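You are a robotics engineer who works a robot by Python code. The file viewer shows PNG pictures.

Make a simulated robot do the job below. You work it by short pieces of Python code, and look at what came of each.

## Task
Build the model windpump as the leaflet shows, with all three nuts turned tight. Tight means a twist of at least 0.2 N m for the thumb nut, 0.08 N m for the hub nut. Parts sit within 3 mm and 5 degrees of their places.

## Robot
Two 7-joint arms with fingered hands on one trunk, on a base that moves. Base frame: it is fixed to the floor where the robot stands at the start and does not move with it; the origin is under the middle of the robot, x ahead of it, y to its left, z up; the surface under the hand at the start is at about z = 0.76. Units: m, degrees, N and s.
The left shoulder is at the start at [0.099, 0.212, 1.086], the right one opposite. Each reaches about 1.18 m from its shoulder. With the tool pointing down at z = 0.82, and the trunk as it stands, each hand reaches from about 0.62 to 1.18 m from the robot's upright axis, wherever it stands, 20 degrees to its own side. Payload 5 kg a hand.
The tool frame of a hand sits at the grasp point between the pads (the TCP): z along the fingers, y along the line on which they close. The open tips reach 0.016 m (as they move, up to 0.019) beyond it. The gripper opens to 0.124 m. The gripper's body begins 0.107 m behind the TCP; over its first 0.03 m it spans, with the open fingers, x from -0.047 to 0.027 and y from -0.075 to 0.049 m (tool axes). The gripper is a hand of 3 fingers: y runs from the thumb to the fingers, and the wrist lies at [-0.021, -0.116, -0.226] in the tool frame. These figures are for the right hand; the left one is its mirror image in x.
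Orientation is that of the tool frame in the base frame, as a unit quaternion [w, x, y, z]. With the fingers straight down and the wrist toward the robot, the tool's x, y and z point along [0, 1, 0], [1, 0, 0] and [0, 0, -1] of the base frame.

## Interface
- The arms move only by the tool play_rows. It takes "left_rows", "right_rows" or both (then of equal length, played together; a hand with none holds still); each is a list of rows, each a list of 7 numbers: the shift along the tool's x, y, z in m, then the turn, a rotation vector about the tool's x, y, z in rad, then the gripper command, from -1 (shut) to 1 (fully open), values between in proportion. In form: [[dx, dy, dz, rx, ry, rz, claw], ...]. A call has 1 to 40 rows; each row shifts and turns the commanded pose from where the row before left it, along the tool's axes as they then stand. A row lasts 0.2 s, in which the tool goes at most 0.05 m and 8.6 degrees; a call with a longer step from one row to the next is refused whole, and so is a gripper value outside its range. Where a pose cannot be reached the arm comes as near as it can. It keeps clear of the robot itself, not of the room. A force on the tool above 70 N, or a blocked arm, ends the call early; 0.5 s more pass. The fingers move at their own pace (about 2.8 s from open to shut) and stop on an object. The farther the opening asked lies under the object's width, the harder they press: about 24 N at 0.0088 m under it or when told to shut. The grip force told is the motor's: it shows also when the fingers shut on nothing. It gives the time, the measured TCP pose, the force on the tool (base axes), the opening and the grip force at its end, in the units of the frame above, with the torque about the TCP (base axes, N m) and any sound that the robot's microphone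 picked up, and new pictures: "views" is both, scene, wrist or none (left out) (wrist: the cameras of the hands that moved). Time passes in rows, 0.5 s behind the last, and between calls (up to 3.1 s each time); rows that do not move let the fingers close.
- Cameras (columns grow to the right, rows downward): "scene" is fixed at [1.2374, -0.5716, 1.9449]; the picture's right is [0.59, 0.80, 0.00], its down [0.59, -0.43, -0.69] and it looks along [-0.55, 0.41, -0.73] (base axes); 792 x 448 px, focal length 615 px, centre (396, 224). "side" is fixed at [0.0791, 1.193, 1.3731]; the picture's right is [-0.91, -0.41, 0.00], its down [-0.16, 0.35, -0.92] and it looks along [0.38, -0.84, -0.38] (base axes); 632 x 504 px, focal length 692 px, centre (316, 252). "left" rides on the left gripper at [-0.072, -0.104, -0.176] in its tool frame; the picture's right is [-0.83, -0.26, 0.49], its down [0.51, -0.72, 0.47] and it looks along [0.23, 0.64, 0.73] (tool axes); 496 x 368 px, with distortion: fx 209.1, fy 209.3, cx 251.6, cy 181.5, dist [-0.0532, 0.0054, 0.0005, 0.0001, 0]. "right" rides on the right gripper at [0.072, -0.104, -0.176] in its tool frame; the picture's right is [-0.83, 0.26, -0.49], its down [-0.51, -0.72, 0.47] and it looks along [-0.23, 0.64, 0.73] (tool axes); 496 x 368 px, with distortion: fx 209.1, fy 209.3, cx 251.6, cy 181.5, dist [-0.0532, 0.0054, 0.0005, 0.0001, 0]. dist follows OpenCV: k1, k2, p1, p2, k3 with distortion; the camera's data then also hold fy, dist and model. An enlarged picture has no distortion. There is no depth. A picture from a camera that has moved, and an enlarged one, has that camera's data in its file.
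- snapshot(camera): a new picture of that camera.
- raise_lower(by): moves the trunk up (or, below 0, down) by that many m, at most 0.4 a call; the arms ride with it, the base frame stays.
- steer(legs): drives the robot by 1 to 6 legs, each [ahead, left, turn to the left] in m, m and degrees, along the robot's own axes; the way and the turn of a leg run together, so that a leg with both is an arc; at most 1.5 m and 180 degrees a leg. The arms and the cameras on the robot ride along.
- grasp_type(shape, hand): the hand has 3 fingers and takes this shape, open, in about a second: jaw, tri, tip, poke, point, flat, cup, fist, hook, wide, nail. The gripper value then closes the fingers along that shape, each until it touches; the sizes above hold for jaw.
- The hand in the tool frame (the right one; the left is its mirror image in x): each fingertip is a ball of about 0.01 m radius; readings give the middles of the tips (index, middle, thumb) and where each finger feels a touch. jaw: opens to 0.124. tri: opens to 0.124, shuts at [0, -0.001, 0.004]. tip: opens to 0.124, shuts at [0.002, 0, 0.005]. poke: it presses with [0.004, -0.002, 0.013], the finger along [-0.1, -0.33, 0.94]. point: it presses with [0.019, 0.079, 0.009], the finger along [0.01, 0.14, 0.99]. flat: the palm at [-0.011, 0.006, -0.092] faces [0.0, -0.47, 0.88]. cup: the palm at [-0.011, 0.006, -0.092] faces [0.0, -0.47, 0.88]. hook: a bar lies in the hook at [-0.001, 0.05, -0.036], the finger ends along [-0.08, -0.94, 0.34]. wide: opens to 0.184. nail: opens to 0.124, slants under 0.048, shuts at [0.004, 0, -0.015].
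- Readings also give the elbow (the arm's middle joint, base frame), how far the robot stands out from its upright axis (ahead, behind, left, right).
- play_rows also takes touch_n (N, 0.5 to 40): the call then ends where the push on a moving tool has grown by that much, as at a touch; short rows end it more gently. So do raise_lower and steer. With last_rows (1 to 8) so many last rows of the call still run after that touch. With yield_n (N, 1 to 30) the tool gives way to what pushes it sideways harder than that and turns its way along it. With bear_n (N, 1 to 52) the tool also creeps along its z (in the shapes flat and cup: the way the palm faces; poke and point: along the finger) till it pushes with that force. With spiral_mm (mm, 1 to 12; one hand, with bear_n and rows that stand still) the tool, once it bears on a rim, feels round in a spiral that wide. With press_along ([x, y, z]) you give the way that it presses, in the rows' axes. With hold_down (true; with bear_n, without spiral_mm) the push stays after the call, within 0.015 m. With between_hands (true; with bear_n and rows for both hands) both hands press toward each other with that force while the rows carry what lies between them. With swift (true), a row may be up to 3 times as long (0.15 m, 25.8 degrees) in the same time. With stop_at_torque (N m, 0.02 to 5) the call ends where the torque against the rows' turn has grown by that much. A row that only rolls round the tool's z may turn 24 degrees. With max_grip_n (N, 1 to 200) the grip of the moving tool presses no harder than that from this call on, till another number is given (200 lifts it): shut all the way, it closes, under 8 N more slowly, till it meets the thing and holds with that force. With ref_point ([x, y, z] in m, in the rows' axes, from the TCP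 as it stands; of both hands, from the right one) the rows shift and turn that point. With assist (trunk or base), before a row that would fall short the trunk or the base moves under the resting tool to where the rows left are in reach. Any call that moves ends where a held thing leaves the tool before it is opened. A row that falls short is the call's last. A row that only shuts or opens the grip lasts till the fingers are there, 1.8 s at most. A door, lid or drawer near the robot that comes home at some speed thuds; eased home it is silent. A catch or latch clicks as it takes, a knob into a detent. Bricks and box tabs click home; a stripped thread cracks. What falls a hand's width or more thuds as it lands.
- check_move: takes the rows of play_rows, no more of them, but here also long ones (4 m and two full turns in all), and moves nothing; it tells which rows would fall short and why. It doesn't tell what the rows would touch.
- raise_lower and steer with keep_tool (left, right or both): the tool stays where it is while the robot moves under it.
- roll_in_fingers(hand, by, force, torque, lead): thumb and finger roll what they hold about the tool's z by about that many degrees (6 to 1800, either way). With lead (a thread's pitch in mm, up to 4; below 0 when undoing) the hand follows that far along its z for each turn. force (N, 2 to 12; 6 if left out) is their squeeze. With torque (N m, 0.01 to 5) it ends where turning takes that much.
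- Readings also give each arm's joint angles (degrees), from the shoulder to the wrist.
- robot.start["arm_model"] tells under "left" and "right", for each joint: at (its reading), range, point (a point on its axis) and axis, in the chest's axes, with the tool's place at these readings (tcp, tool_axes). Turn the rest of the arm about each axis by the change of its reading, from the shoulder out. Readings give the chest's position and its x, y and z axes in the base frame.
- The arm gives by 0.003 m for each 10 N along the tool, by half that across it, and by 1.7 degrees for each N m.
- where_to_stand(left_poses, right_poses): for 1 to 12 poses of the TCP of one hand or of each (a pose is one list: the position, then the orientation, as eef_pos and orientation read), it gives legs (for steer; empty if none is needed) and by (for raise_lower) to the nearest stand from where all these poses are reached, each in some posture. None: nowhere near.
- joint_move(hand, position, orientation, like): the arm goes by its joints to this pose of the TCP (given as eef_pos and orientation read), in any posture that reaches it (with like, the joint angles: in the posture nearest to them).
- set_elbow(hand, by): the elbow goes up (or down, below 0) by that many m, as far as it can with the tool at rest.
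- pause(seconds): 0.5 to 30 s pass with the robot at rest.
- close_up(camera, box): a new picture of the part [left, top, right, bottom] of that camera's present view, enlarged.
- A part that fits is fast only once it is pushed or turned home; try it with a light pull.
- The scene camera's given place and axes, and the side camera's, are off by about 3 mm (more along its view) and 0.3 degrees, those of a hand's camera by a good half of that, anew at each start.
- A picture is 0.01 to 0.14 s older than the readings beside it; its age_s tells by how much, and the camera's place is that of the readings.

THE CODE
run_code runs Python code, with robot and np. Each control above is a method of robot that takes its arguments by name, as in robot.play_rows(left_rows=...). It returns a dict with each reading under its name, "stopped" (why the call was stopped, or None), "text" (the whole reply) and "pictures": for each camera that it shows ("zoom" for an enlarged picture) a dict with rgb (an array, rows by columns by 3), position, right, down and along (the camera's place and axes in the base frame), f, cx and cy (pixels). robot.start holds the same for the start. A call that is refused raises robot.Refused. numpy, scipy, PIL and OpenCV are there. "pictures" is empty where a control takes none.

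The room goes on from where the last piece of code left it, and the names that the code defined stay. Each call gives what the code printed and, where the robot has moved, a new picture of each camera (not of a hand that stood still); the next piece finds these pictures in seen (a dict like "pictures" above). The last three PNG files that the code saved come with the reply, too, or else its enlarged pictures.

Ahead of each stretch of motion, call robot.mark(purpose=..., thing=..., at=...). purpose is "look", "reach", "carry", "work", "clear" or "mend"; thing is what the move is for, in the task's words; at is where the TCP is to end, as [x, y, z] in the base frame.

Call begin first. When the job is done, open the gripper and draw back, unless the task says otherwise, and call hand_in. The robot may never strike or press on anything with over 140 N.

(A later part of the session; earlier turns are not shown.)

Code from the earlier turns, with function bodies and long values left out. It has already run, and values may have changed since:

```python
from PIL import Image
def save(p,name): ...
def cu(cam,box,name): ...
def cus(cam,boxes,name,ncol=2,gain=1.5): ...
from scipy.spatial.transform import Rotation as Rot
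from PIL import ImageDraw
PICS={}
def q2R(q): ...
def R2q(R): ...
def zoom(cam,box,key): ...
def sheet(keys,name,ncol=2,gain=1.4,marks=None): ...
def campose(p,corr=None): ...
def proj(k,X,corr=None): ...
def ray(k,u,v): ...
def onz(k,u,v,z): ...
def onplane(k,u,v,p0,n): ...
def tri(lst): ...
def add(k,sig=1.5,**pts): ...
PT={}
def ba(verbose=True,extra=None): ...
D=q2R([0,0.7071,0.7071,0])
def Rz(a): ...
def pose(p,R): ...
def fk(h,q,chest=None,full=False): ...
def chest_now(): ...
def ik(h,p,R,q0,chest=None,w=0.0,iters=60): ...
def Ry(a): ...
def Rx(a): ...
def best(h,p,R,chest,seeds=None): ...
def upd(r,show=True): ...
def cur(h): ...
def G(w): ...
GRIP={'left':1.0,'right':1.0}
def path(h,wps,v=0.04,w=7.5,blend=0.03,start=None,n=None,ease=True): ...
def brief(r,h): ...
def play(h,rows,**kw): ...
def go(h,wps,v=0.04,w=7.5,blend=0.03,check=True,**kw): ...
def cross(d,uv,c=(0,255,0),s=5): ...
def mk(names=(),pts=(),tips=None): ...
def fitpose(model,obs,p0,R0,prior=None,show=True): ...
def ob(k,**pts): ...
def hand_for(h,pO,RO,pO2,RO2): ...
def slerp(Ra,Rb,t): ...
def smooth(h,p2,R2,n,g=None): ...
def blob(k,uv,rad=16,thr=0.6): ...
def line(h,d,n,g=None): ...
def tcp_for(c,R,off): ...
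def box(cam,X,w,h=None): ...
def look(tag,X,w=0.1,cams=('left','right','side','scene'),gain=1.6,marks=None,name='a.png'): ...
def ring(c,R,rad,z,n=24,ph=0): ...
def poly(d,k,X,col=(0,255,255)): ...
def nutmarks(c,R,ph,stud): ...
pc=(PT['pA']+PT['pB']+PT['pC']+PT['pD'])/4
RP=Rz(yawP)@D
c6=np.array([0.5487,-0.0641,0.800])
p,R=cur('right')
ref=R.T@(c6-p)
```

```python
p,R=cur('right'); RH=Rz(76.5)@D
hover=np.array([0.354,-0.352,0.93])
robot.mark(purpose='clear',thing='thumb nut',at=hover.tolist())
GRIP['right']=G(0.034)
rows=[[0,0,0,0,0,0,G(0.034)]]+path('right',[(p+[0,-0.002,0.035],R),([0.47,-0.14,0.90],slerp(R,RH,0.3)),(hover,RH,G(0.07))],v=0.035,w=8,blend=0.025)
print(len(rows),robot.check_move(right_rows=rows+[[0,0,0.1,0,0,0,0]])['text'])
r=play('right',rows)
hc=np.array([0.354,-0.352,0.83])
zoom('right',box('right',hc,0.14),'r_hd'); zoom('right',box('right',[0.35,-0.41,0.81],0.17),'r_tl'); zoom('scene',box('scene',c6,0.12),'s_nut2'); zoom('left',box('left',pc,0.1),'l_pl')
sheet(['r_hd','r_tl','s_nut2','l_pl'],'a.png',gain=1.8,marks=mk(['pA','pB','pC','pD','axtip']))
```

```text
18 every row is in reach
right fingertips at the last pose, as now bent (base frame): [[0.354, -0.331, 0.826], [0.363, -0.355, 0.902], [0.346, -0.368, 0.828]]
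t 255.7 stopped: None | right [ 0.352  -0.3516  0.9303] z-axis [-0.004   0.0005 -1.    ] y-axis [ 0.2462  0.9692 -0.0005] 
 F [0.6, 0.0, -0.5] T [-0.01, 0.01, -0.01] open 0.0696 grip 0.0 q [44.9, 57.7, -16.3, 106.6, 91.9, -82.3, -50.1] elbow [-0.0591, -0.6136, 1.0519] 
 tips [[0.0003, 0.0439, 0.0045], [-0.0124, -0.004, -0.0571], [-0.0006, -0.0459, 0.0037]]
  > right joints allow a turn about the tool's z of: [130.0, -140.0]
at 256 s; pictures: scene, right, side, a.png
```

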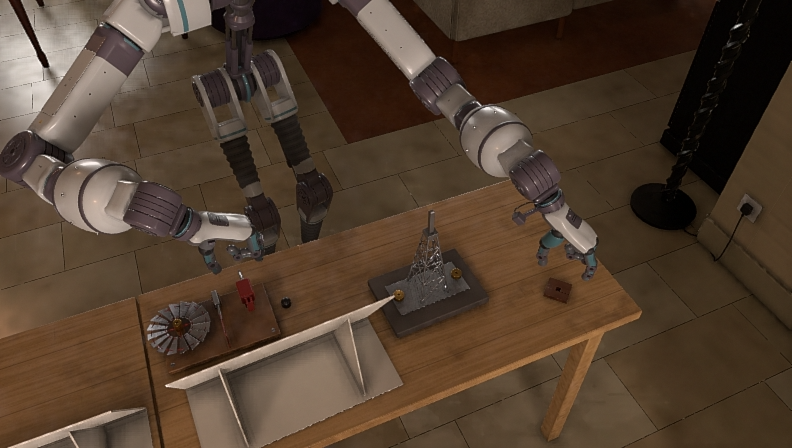

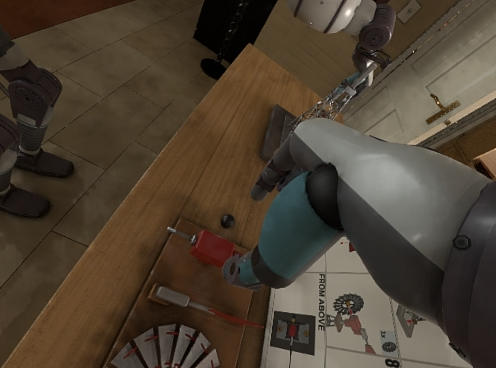

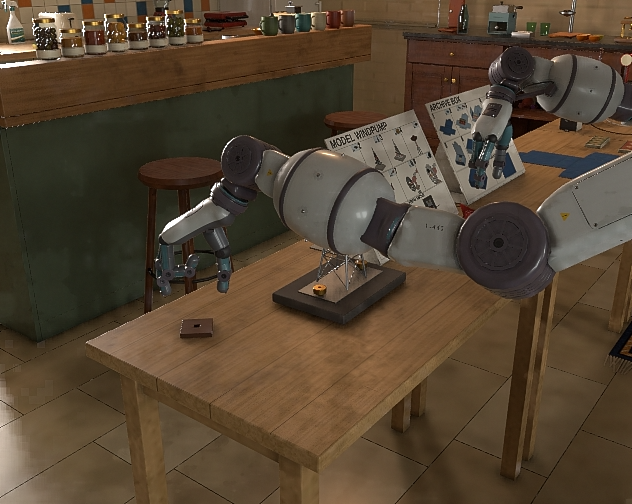

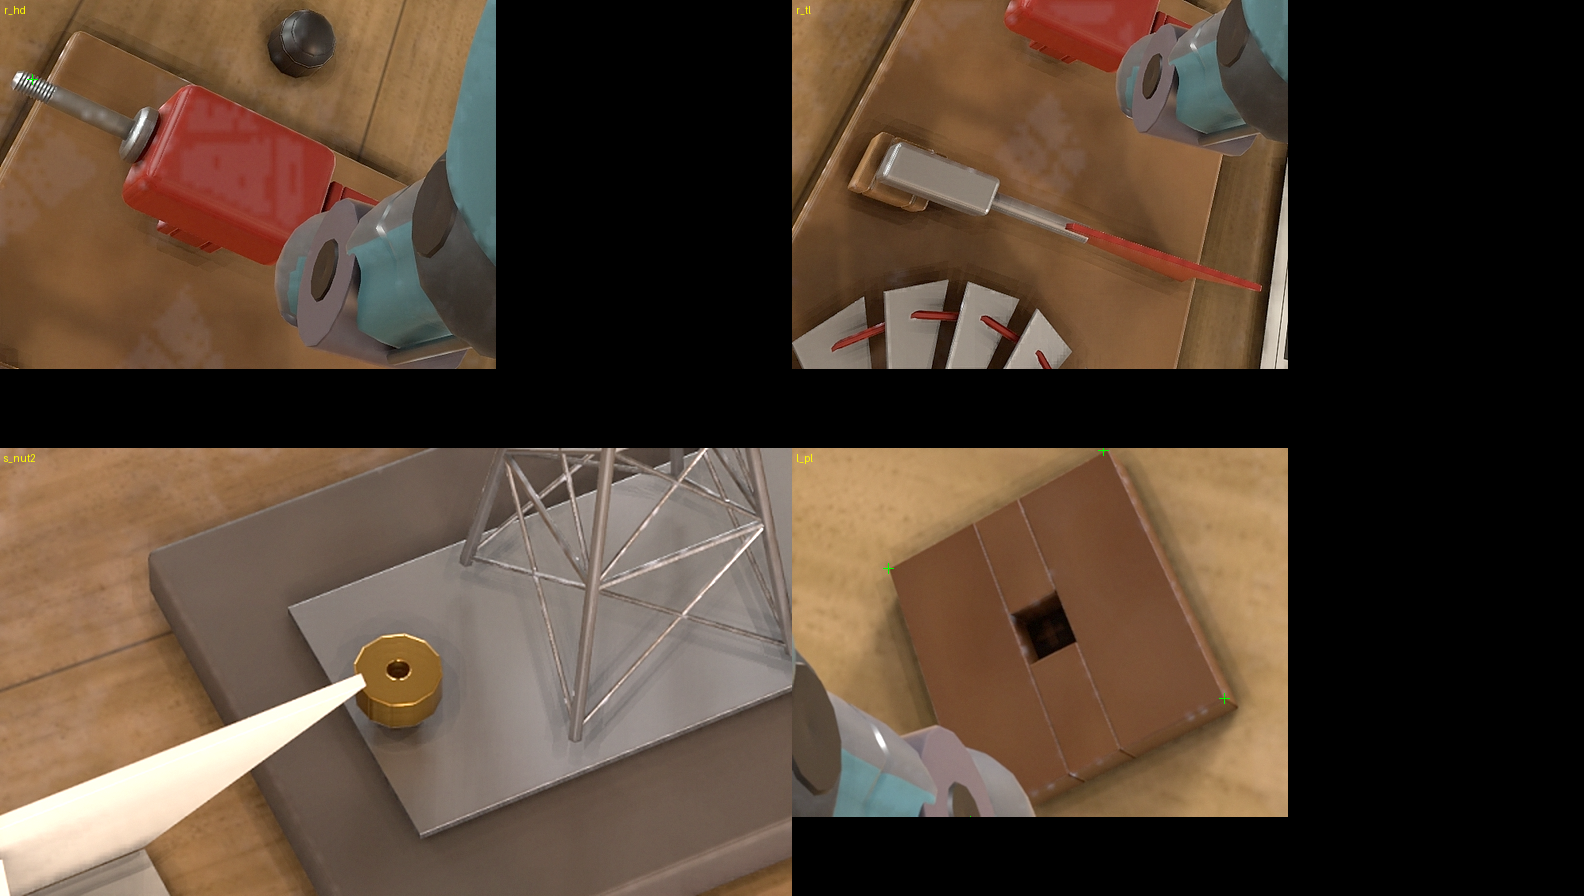

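```python
zoom('right',[262,305,330,362],'r_leaf1'); zoom('right',[315,280,405,368],'r_leaf2'); zoom('right',[380,290,460,368],'r_leaf3')
ims=[Image.fromarray(np.clip(np.asarray(PICS[k]['rgb']).astype(float)*1.7,0,255).astype('uint8')).rotate(90,expand=True).resize((553,744),Image.LANCZOS) for k in ['r_leaf1','r_leaf2','r_leaf3']]
S=Image.new('RGB',(553*3,744)); [S.paste(im,(553*i,0)) for i,im in enumerate(ims)]; S.save('a.png')
```

```text
at 256 s; pictures: a.png
```

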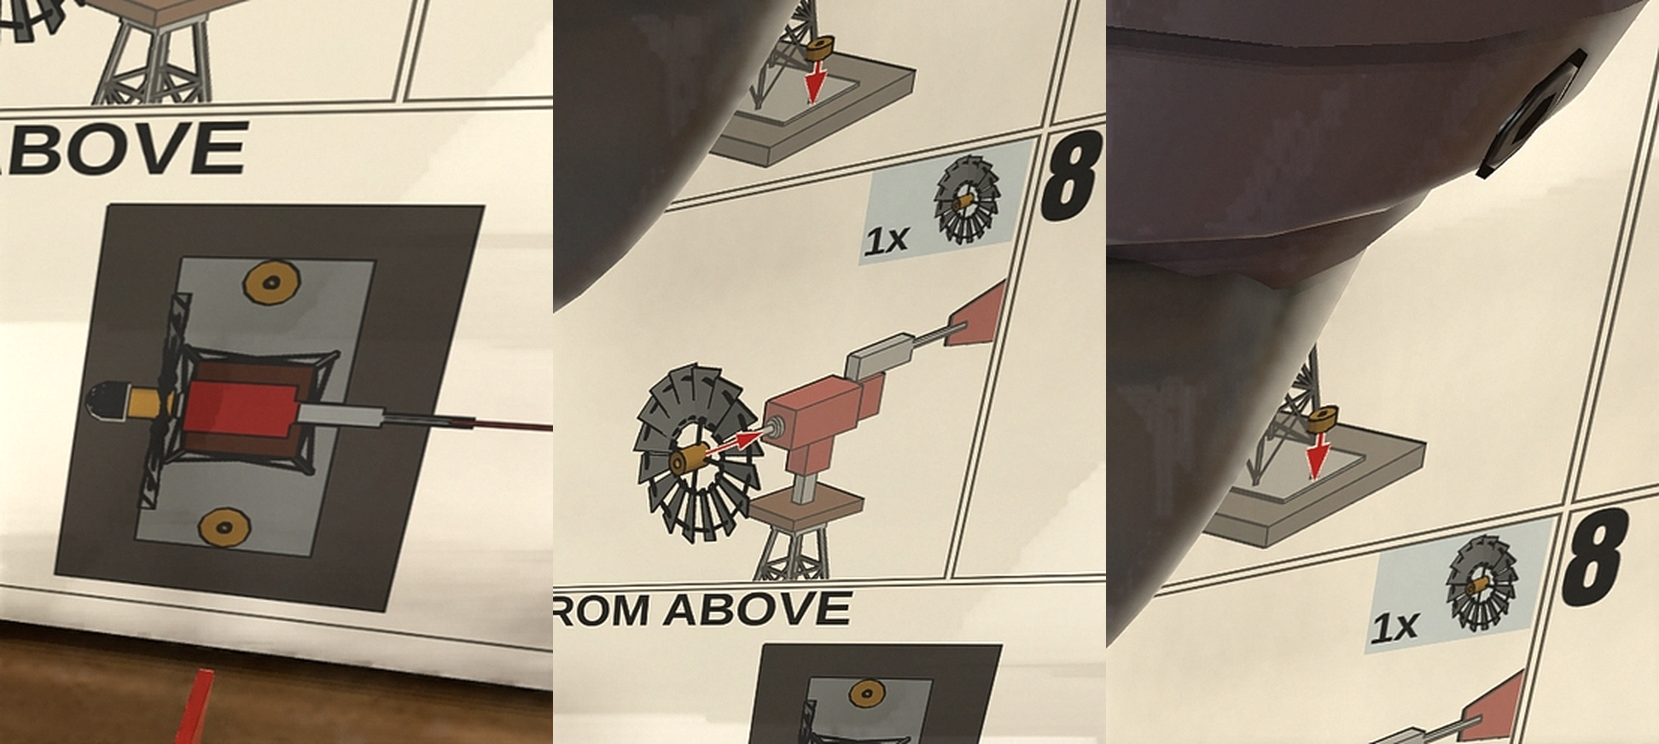

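```python
pc=(PT['pA']+PT['pB']+PT['pC']+PT['pD'])/4
pcl=onz('l_pl',251,180,pc[2]); print(pc,pcl)
pcc=(pc+pcl)/2
robot.mark(purpose='reach',thing='platform',at=[float(pcc[0]),float(pcc[1]),0.777])
r=upd(robot.grasp_type(shape='jaw',hand='left'),False); GRIP['left']=1.0
pg=tcp_for(pcc,RP,[0.002,-0.0005,0]); pg[2]=0.787
r=go('left',[(pg,RP,G(0.068))],v=0.015,blend=0.01)
r=play('left',line('left',[0,0,-0.012],8),touch_n=2.5)
look('pl1',pcc,0.12,cams=('left','side','scene'),marks=mk(['pA','pB','pC','pD'],tips='left'))
```

```text
[0.7411 0.2662 0.7685] [0.7411 0.2657 0.7685]
t 258.3 stopped: None | left [0.744  0.2649 0.7883] z-axis [-0.0052  0.003  -1.    ] y-axis [ 0.8624  0.5062 -0.003 ] 
 F [-0.1, 0.3, -0.3] T [0.0, 0.01, 0.01] open 0.0724 grip 0.1 q [74.5, 12.9, -29.0, 49.0, 3.8, -67.3, 47.0] elbow [0.1971, 0.2987, 1.0135] 
 tips [[-0.0091, 0.0445, 0.0051], [0.0164, 0.0434, 0.0044], [0.0003, -0.0479, 0.0039]]
  > left joints allow a turn about the tool's z of: [70.0, -40.0]
t 260.3 stopped: None | left [0.7446 0.2652 0.7752] z-axis [-0.0025  0.0037 -1.    ] y-axis [ 0.8638  0.5038 -0.0003] 
 F [0.6, 0.0, 2.0] T [0.04, 0.01, 0.01] open 0.068 grip 0.1 q [74.3, 12.5, -29.0, 47.6, 3.4, -65.8, 47.3] elbow [0.1955, 0.2963, 1.0125] 
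 tips [[-0.0094, 0.0427, 0.0049], [0.0164, 0.0434, 0.0044], [-0.0005, -0.0459, 0.004]]
  > left_touch: [-, [0.0099, 0.0424, 0.016], -]
  > left joints allow a turn about the tool's z of: [70.0, -40.0]
at 260 s; pictures: scene, left, side, a.png
```

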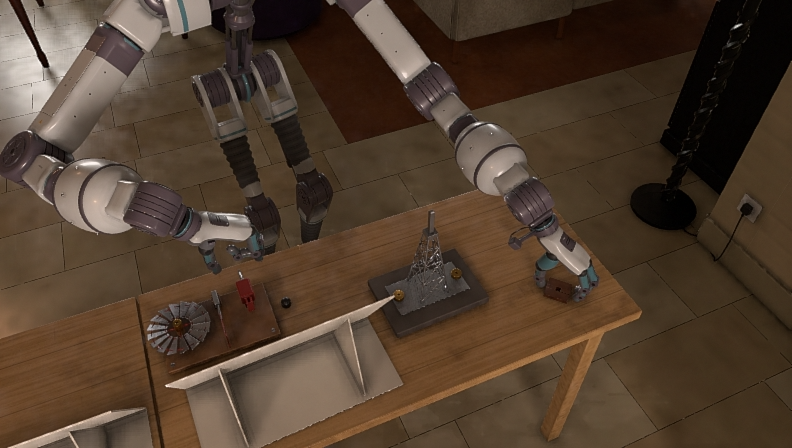

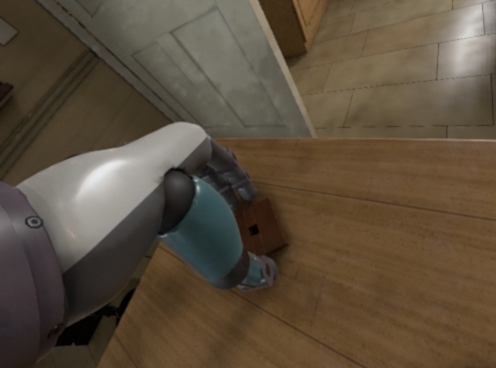

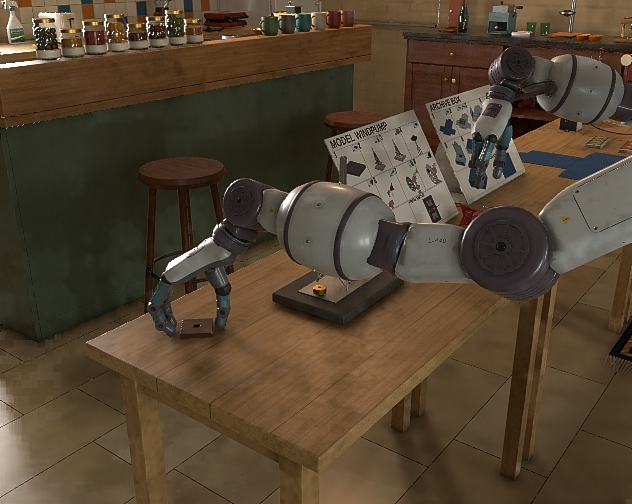

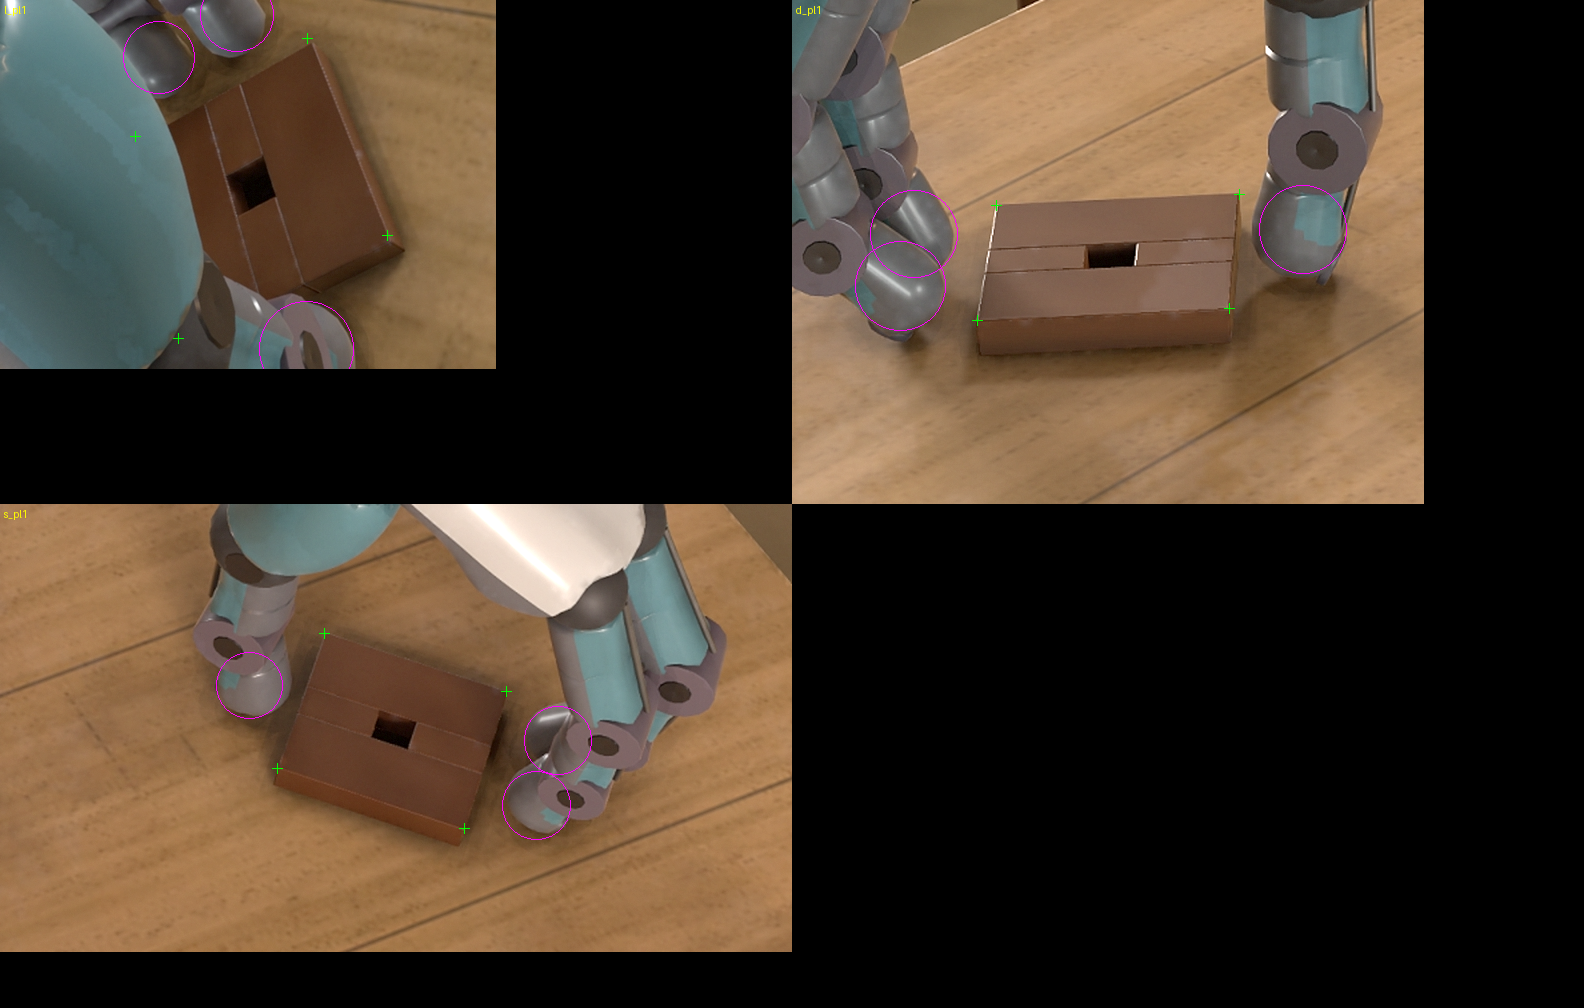

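```python
r=play('left',[[0,0,0,0,0,0,G(0.04)]]*3,max_grip_n=9,bear_n=2.5)
robot.mark(purpose='carry',thing='platform',at=[0.563,0.010,0.995])
r=play('left',line('left',[0,0,0.024],4))
look('pl2',pcc+[0,0,0.024],0.12,cams=('left','side','scene'),marks=mk(tips='left'))
```

```text
t 261.6 stopped: None | left [0.7445 0.2649 0.7756] z-axis [-0.0025  0.0037 -1.    ] y-axis [ 0.8624  0.5062 -0.0003] 
 F [0.1, 0.7, 2.7] T [0.01, 0.0, -0.03] open 0.0498 grip 5.2 q [74.3, 12.5, -29.0, 47.7, 3.4, -65.9, 47.3] elbow [0.1993, 0.2979, 1.0131] 
 tips [[-0.009, 0.0345, 0.0049], [0.0161, 0.0333, 0.0046], [0.0003, -0.0374, 0.0028]]
  > left_touch: [[-0.0086, 0.0266, 0.0088], [0.0155, 0.0272, 0.0083], [-0.0003, -0.029, 0.0068]]
  > left joints allow a turn about the tool's z of: [70.0, -40.0]
t 262.8 stopped: stopped in row 4 (left hand): the held thing left the tool; the commanded pose is now the measured one | left [0.7444 0.2641 0.7886] z-axis [-0.0052  0.003  -1.    ] y-axis [ 0.8638  0.5038 -0.003 ] 
 F [-0.2, -0.9, -0.8] T [-0.02, 0.01, 0.03] open 0.0377 grip 9.0 q [74.4, 12.8, -28.6, 49.1, 3.6, -67.4, 46.8] elbow [0.1961, 0.2987, 1.0166] 
 tips [[-0.0094, 0.0257, 0.0033], [0.0159, 0.0274, 0.006], [0.0003, -0.0256, 0.0037]]
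  > left joints allow a turn about the tool's z of: [70.0, -40.0]
  > stopped in row 4 (left hand): the held thing left the tool; the commanded pose is now the measured one
at 263 s; pictures: scene, left, side, a.png
```

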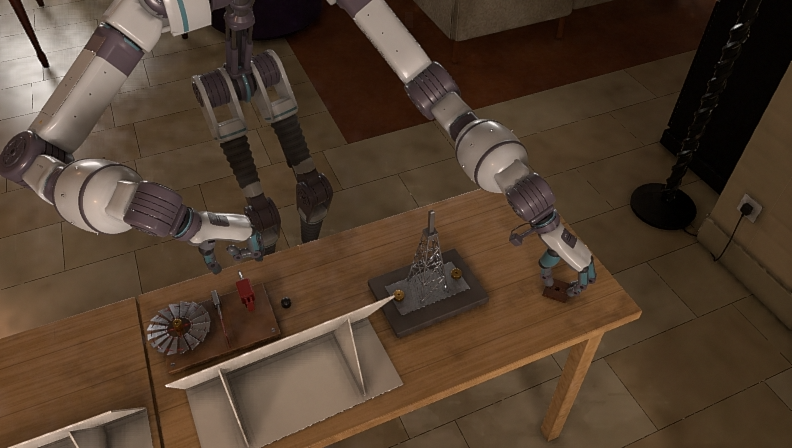

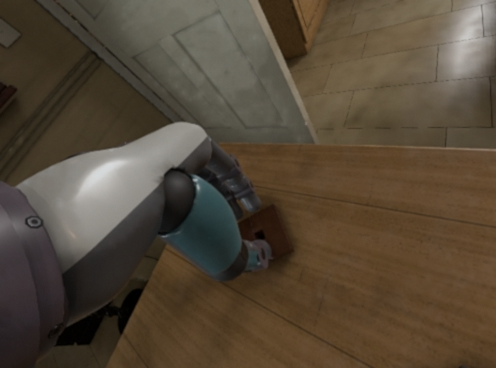

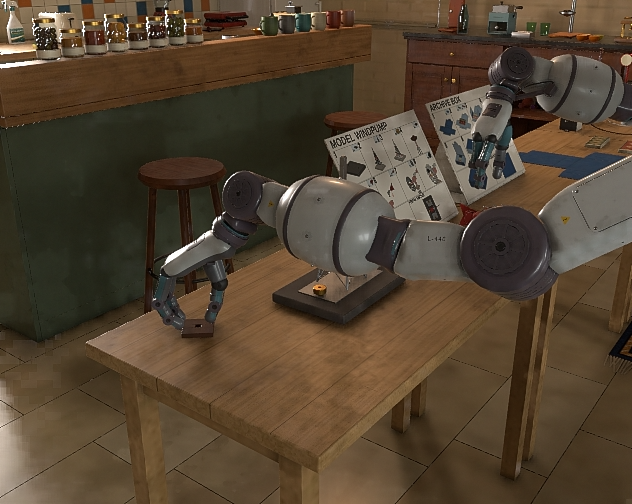

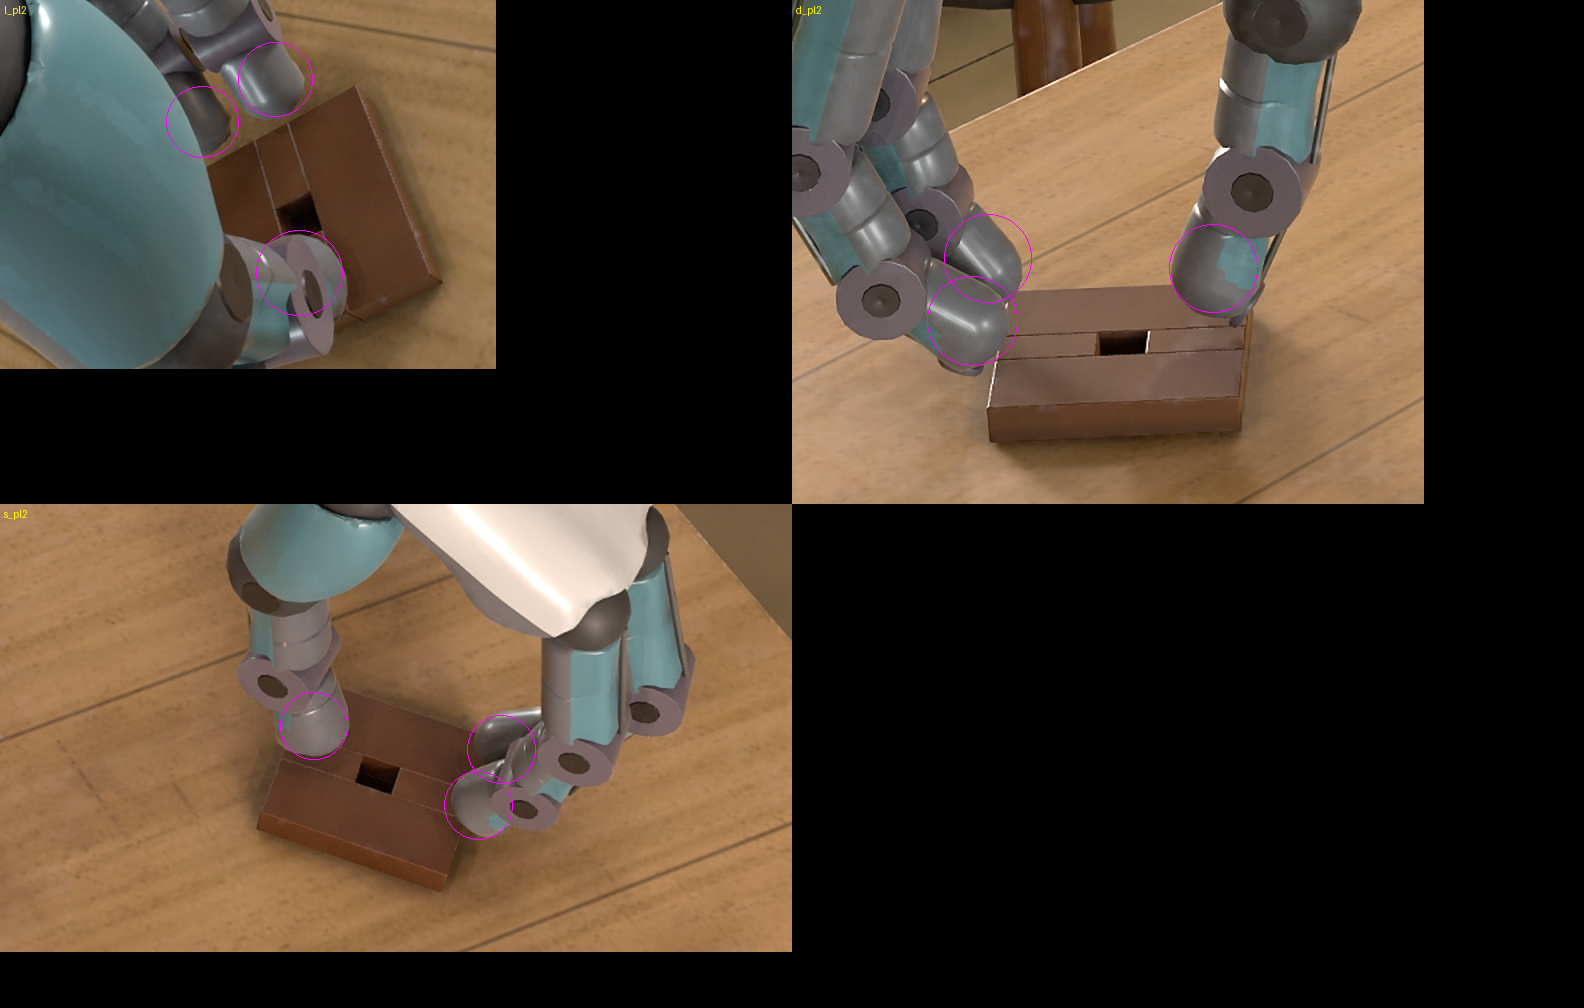

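```python
PM=dict(A=[-.0278,.0278,0],B=[.0278,.0278,0],C=[.0278,-.0278,0],D=[-.0278,-.0278,0],H=[0,0,0])
o=ob('d_pl2',A=(448,396),B=(196,407),H=(330,343))+ob('s_pl2',D=(259,312),C=(446,371),H=(378,272))+ob('l_pl2',C=(355,86),D=(428,270))
pP,RPw=fitpose(PM,o,pc,Rz(30),prior=lambda p,R:[(p[2]-0.7685)*3000,R[0,2]*500,R[1,2]*500])
yawP=Rot.from_matrix(RPw).as_euler('ZYX',degrees=True)[0]
RP2=Rz(yawP)@D@Rx(-1.2)
pg=tcp_for(pP,RP2,[0.002,-0.0015,0]); pg[2]=0.7765
robot.mark(purpose='mend',thing='platform',at=pg.tolist())
p,R=cur('left')
GRIP['left']=G(0.066)
rows=[[0,0,0,0,0,0,G(0.066)]]+smooth('left',pg,RP2,4)
r=play('left',rows)
r=play('left',[[0,0,0,0,0,0,G(0.066)]]*5,bear_n=5)
look('pl3',pP,0.12,cams=('left','side'),marks=mk(tips='left'))
```

```text
pos [0.7391 0.2646 0.7684] ypr [29.6309 -0.0152  0.0639] zaxis [ 0.0003 -0.0011  1.    ] 
res [ 0.   0.4  0.4  0.7  0.7 -0.3  1.7 -2.   0.2  1.5 -1.6  0.3 -0.8 -2.7  0.5  0.9 -0.2  0.2 -0.6]
t 264.8 stopped: None | left [0.7412 0.2637 0.7787] z-axis [ 0.0204  0.0113 -0.9997] y-axis [0.868  0.496  0.0233] 
 F [0.3, -0.2, -0.1] T [0.0, 0.0, 0.0] open 0.0638 grip 0.0 q [72.7, 13.1, -28.9, 50.7, 2.5, -65.9, 47.6] elbow [0.1843, 0.3038, 1.0063] 
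 tips [[-0.0089, 0.0415, 0.0047], [0.0164, 0.043, 0.0048], [0.0, -0.0445, 0.0045]]
  > left joints allow a turn about the tool's z of: [70.0, -40.0]
t 266.2 stopped: None | left [0.7406 0.2635 0.7768] z-axis [ 0.0194  0.0095 -0.9998] y-axis [0.8681 0.496  0.0216] 
 F [-0.2, 0.9, 4.3] T [-0.12, 0.16, 0.02] open 0.0648 grip 0.1 q [72.9, 13.0, -28.8, 50.1, 2.8, -65.7, 47.4] elbow [0.1904, 0.3013, 1.0078] 
 tips [[-0.0089, 0.0415, 0.0047], [0.0164, 0.043, 0.0048], [0.0004, -0.0436, 0.0026]]
  > left_touch: [-, -, [-0.0056, -0.0502, 0.0164]]
  > left joints allow a turn about the tool's z of: [70.0, -40.0]
at 266 s; pictures: scene, left, side, a.png
```

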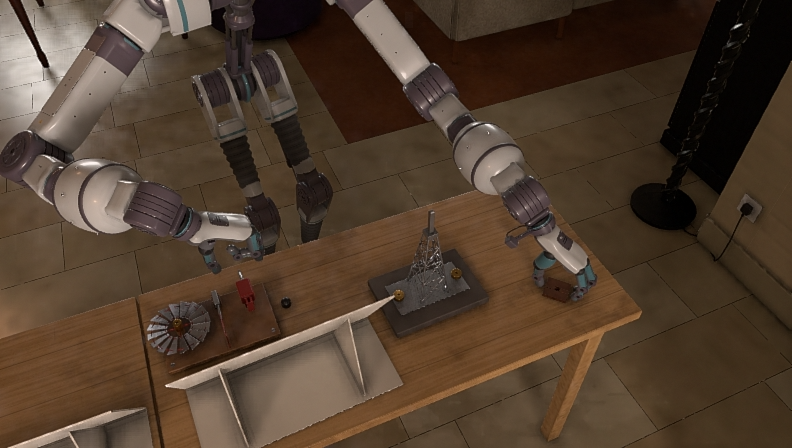

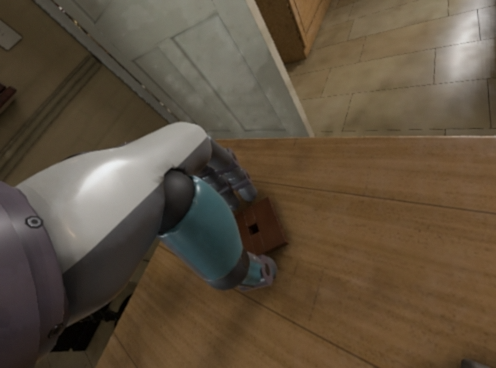

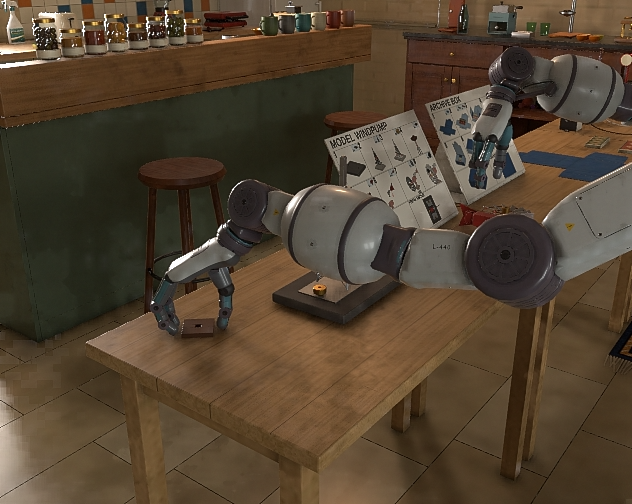

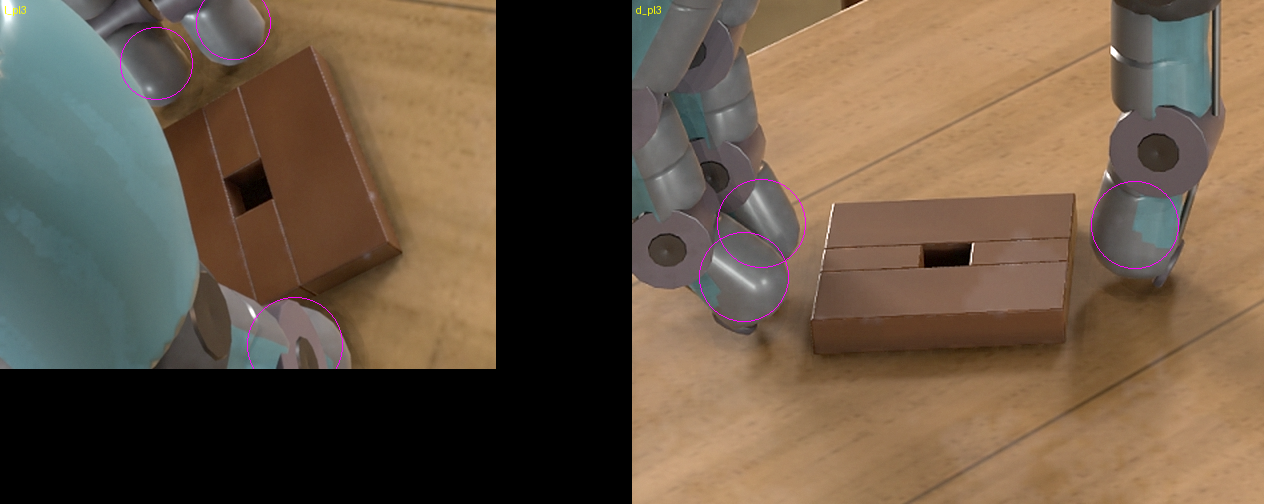

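```python
p,R=cur('left'); th=p+R@np.array([0,-0.044,0.004])
pz=zoom('side',box('side',th,0.05),'d_th'); 
im=Image.fromarray(np.clip(np.asarray(pz['rgb']).astype(float)*1.6,0,255).astype('uint8'))
d=ImageDraw.Draw(im); mk(tips='left')('d_th',d)
for dz in (0,0.0085): 
    X=pP+RPw@np.array([-0.0278,0,0])+[0,0,dz-0.0085]; cross(d,proj('d_th',X),(0,255,0),3)
im.crop((200,150,450,350)).resize((1000,800),Image.LANCZOS).save('a.png')
print(PICS['d_th']['f'], proj('d_th',p+R@np.array([0,-0.044,0.004])),proj('d_th',p+R@np.array([0,-0.044,0.014])),proj('d_th',p+R@np.array([0,-0.034,0.004])))
for uv in [(641,313),(527,176),(135,298),(400,212)]: print(onz('s_all0',*uv,0.76))
print(onz('s_tplate',1335-792,0,0.76),onz('s_tplate',0,48,0.76),onz('s_tplate',175,0,0.76),onz('s_n2',0,168,0.76),onz('s_n2',525,0,0.76))
```

```text
5538.9 [312.9399 253.4889] [314.3003 292.1255] [268.8009 254.6207]
[0.8998 0.3771 0.76  ]
[0.4013 0.4973 0.76  ]
[ 0.1617 -0.56    0.76  ]
[0.3032 0.1193 0.76  ]
[0.4612 0.481  0.76  ] [0.3446 0.2708 0.76  ] [0.3665 0.3516 0.76  ] [ 0.2303 -0.2327  0.76  ] [ 0.2673 -0.0599  0.76  ]
at 266 s; pictures: a.png
```

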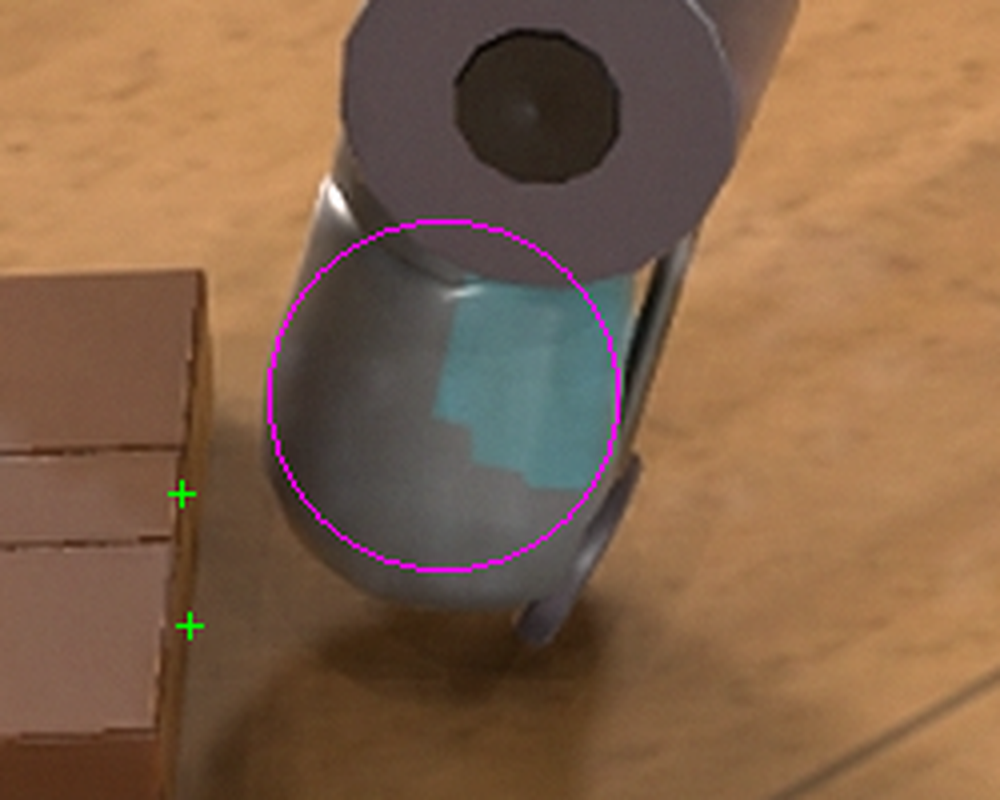

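```python
p,R=cur('left')
RP3=Rz(yawP)@D@Rx(-0.2)
rows=smooth('left',p+[0,0,-0.0005],RP3,2)+[[0,0,0,0,0,0,G(0.044)]]*4
r=play('left',rows,max_grip_n=5,bear_n=3.5)
p,R=cur('left')
nE=np.array([0.968,-0.250,0]); e0=np.array([0.3446,0.2708,0])
dist=(pP-e0)@nE; print(dist)
pP2=pP-nE*(dist-0.030)+np.array([-0.25,-0.968,0])*0.05
p2,R2=hand_for('left',pP,Rz(yawP),pP2,Rz(-12)); print(p2)
robot.mark(purpose='carry',thing='platform',at=p2.tolist())
rows=path('left',[(p2,R2)],v=0.02,blend=0.03)
print(len(rows),robot.check_move(left_rows=rows)['text'])
r=play('left',rows,bear_n=3)
look('pl4',pP2,0.14,cams=('left','side','scene'),marks=mk(tips='left',pts=[pP2]))
```

```text
t 267.8 stopped: None | left [0.7399 0.2647 0.776 ] z-axis [ 0.0013  0.0062 -1.    ] y-axis [0.8696 0.4937 0.0042] 
 F [-0.1, -0.6, 2.9] T [-0.03, 0.01, 0.03] open 0.0524 grip 4.7 q [73.4, 12.8, -28.6, 49.3, 3.4, -66.1, 46.6] elbow [0.1929, 0.3021, 1.0075] 
 tips [[-0.0087, 0.0333, 0.0046], [0.0159, 0.0355, 0.0034], [-0.0002, -0.0367, 0.0027]]
  > left_touch: [[-0.0098, 0.0293, 0.0091], [0.0162, 0.0268, 0.0063], [-0.0011, -0.032, 0.0092]]
  > left joints allow a turn about the tool's z of: [70.0, -40.0]
0.38346965950284284
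[0.3851 0.3041 0.776 ]
21 every row is in reach
left fingertips at the last pose, as now bent (base frame): [[0.417, 0.287, 0.769], [0.424, 0.312, 0.77], [0.35, 0.311, 0.77]]
t 272.5 stopped: None | left [0.3868 0.303  0.7767] z-axis [ 0.01    0.0004 -0.9999] y-axis [ 0.9786 -0.2055  0.0097] 
 F [1.7, 0.5, 4.4] T [0.02, -0.01, 0.01] open 0.0519 grip 4.9 q [29.7, 46.4, -19.2, 114.2, 33.7, -64.0, 20.8] elbow [-0.1155, 0.5507, 0.9484] 
 tips [[-0.0094, 0.0352, 0.0049], [0.0159, 0.0355, 0.0034], [-0.0003, -0.0362, 0.003]]
  > left_touch: [[-0.009, 0.0282, 0.0083], [0.016, 0.0281, 0.0075], [-0.0004, -0.0278, 0.0064]]
  > left joints allow a turn about the tool's z of: [210.0, -150.0]
at 273 s; pictures: scene, left, side, a.png
```

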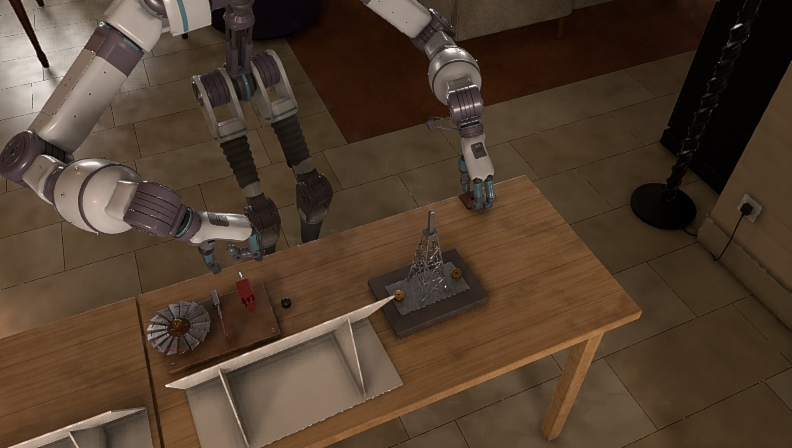

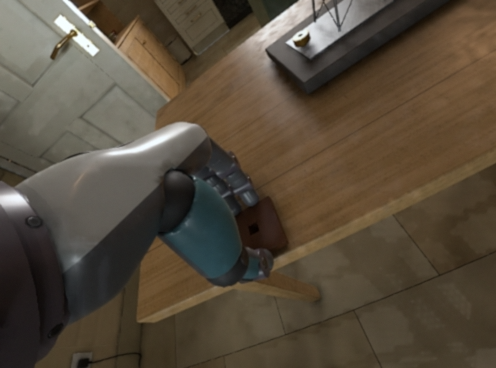

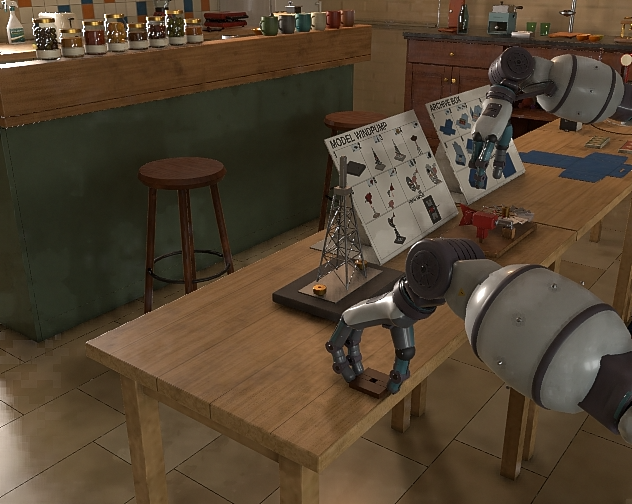

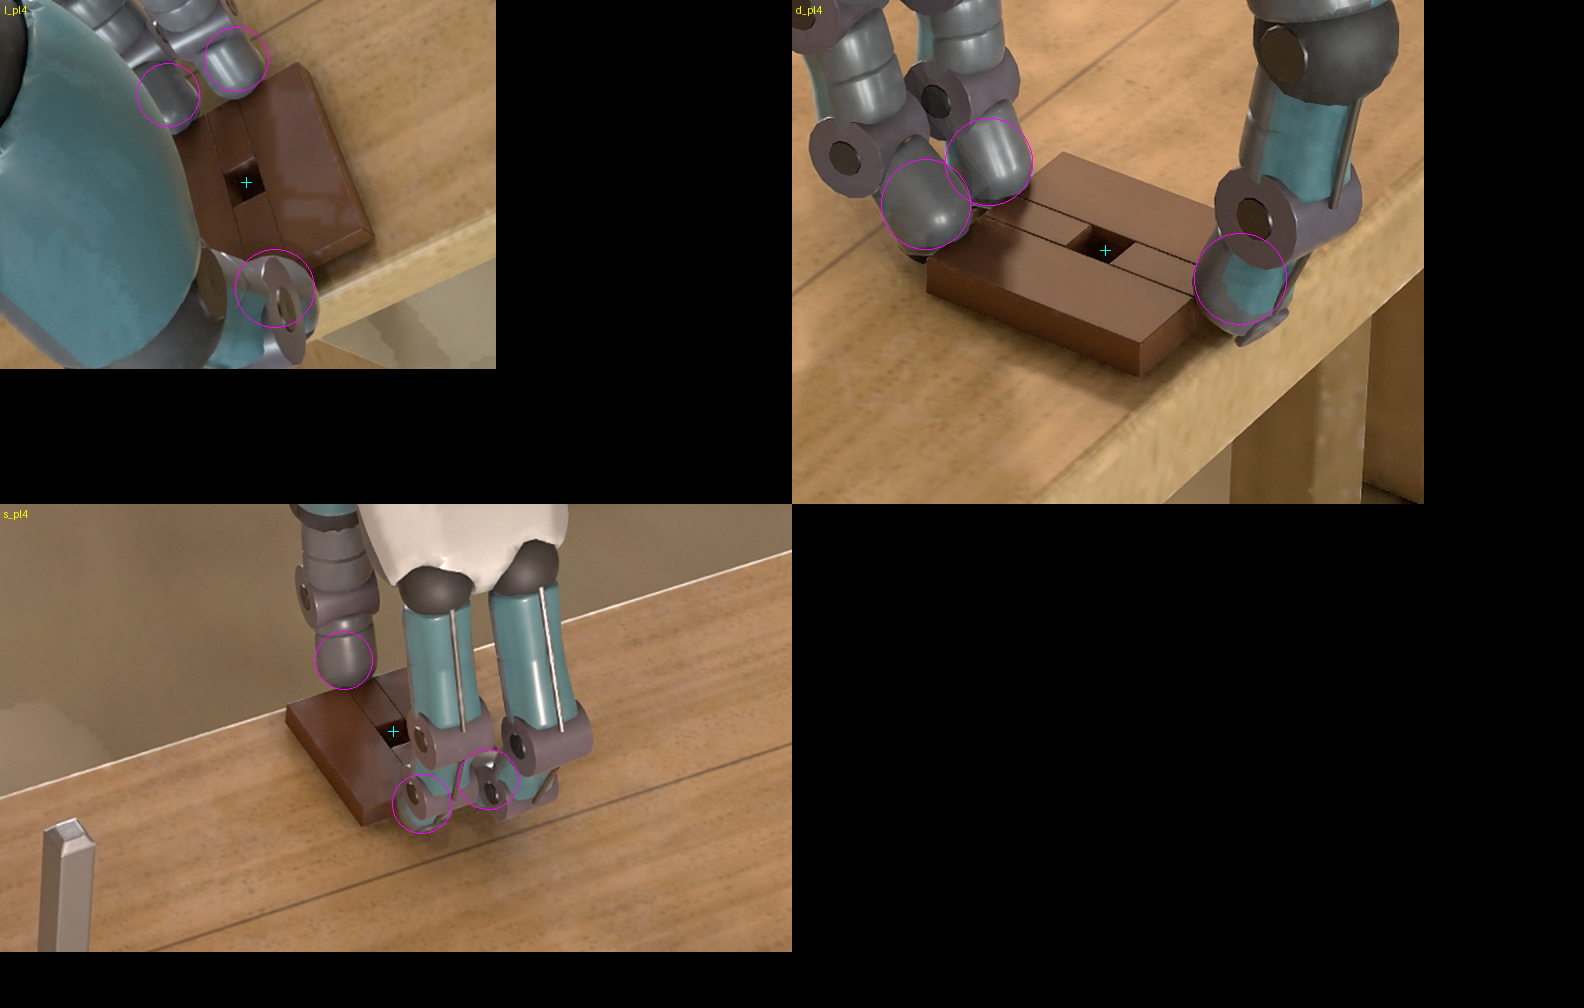

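```python
r=play('left',line('left',-nE*0.012,3),bear_n=3)
p,R=cur('left')
piv=p+R@np.array([0.0035,0.036,0.0045])
R2=R@Rx(-8.0); p2=piv+R2@(-np.array([0.0035,0.036,0.0045]))
GRIP['left']=G(0.062)
rows=[[0,0,0,0,0,0,G(0.062)]]+smooth('left',p2,R2,5)
r=play('left',rows)
r=play('left',[[0,0,0,0,0,0,G(0.044)]]*5,max_grip_n=6,bear_n=3)
pP3=pP2-nE*0.012
look('pl5',pP3,0.12,cams=('left','side','scene'),marks=mk(tips='left',pts=[pP3]))
```

```text
t 273.6 stopped: None | left [0.3744 0.3058 0.7765] z-axis [ 0.01    0.0004 -1.    ] y-axis [ 0.9789 -0.2039  0.0097] 
 F [1.2, 0.6, 4.9] T [0.01, -0.03, 0.01] open 0.0516 grip 5.0 q [27.9, 47.3, -18.3, 115.6, 33.8, -63.6, 21.3] elbow [-0.1261, 0.5543, 0.9561] 
 tips [[-0.0094, 0.0352, 0.0049], [0.0159, 0.0355, 0.0034], [-0.0004, -0.0372, 0.0034]]
  > left_touch: [[-0.0096, 0.0273, 0.008], [0.0156, 0.0283, 0.0079], [0.0, -0.0285, 0.0076]]
  > left joints allow a turn about the tool's z of: [210.0, -150.0]
t 276.0 stopped: None | left [0.375  0.3068 0.7707] z-axis [ 0.1459 -0.028  -0.9889] y-axis [ 0.9674 -0.2052  0.1486] 
 F [0.4, -0.1, 1.4] T [-0.03, -0.03, -0.01] open 0.0615 grip 0.0 q [21.7, 46.9, -15.3, 116.9, 28.8, -53.7, 22.1] elbow [-0.1598, 0.554, 0.948] 
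 tips [[-0.0089, 0.04, 0.0046], [0.0152, 0.0398, 0.0042], [0.0001, -0.0423, 0.0035]]
  > left_touch: [[-0.0142, 0.0428, 0.0163], -, -]
  > left joints allow a turn about the tool's z of: [210.0, -150.0]
t 277.9 stopped: None | left [0.3755 0.3066 0.7712] z-axis [ 0.1519 -0.0257 -0.9881] y-axis [ 0.9668 -0.204   0.1539] 
 F [1.3, -0.6, 3.9] T [0.0, -0.13, 0.01] open 0.052 grip 6.3 q [21.7, 46.8, -15.3, 116.9, 28.6, -53.6, 22.1] elbow [-0.1598, 0.554, 0.948] 
 tips [[-0.0091, 0.0349, 0.0054], [0.0158, 0.0361, 0.005], [-0.0001, -0.0372, 0.0038]]
  > left_touch: [[-0.0088, 0.0278, 0.0056], [0.0126, 0.0318, 0.0131], [0.0006, -0.0287, 0.0051]]
  > left joints allow a turn about the tool's z of: [210.0, -150.0]
at 278 s; pictures: scene, left, side, a.png
```

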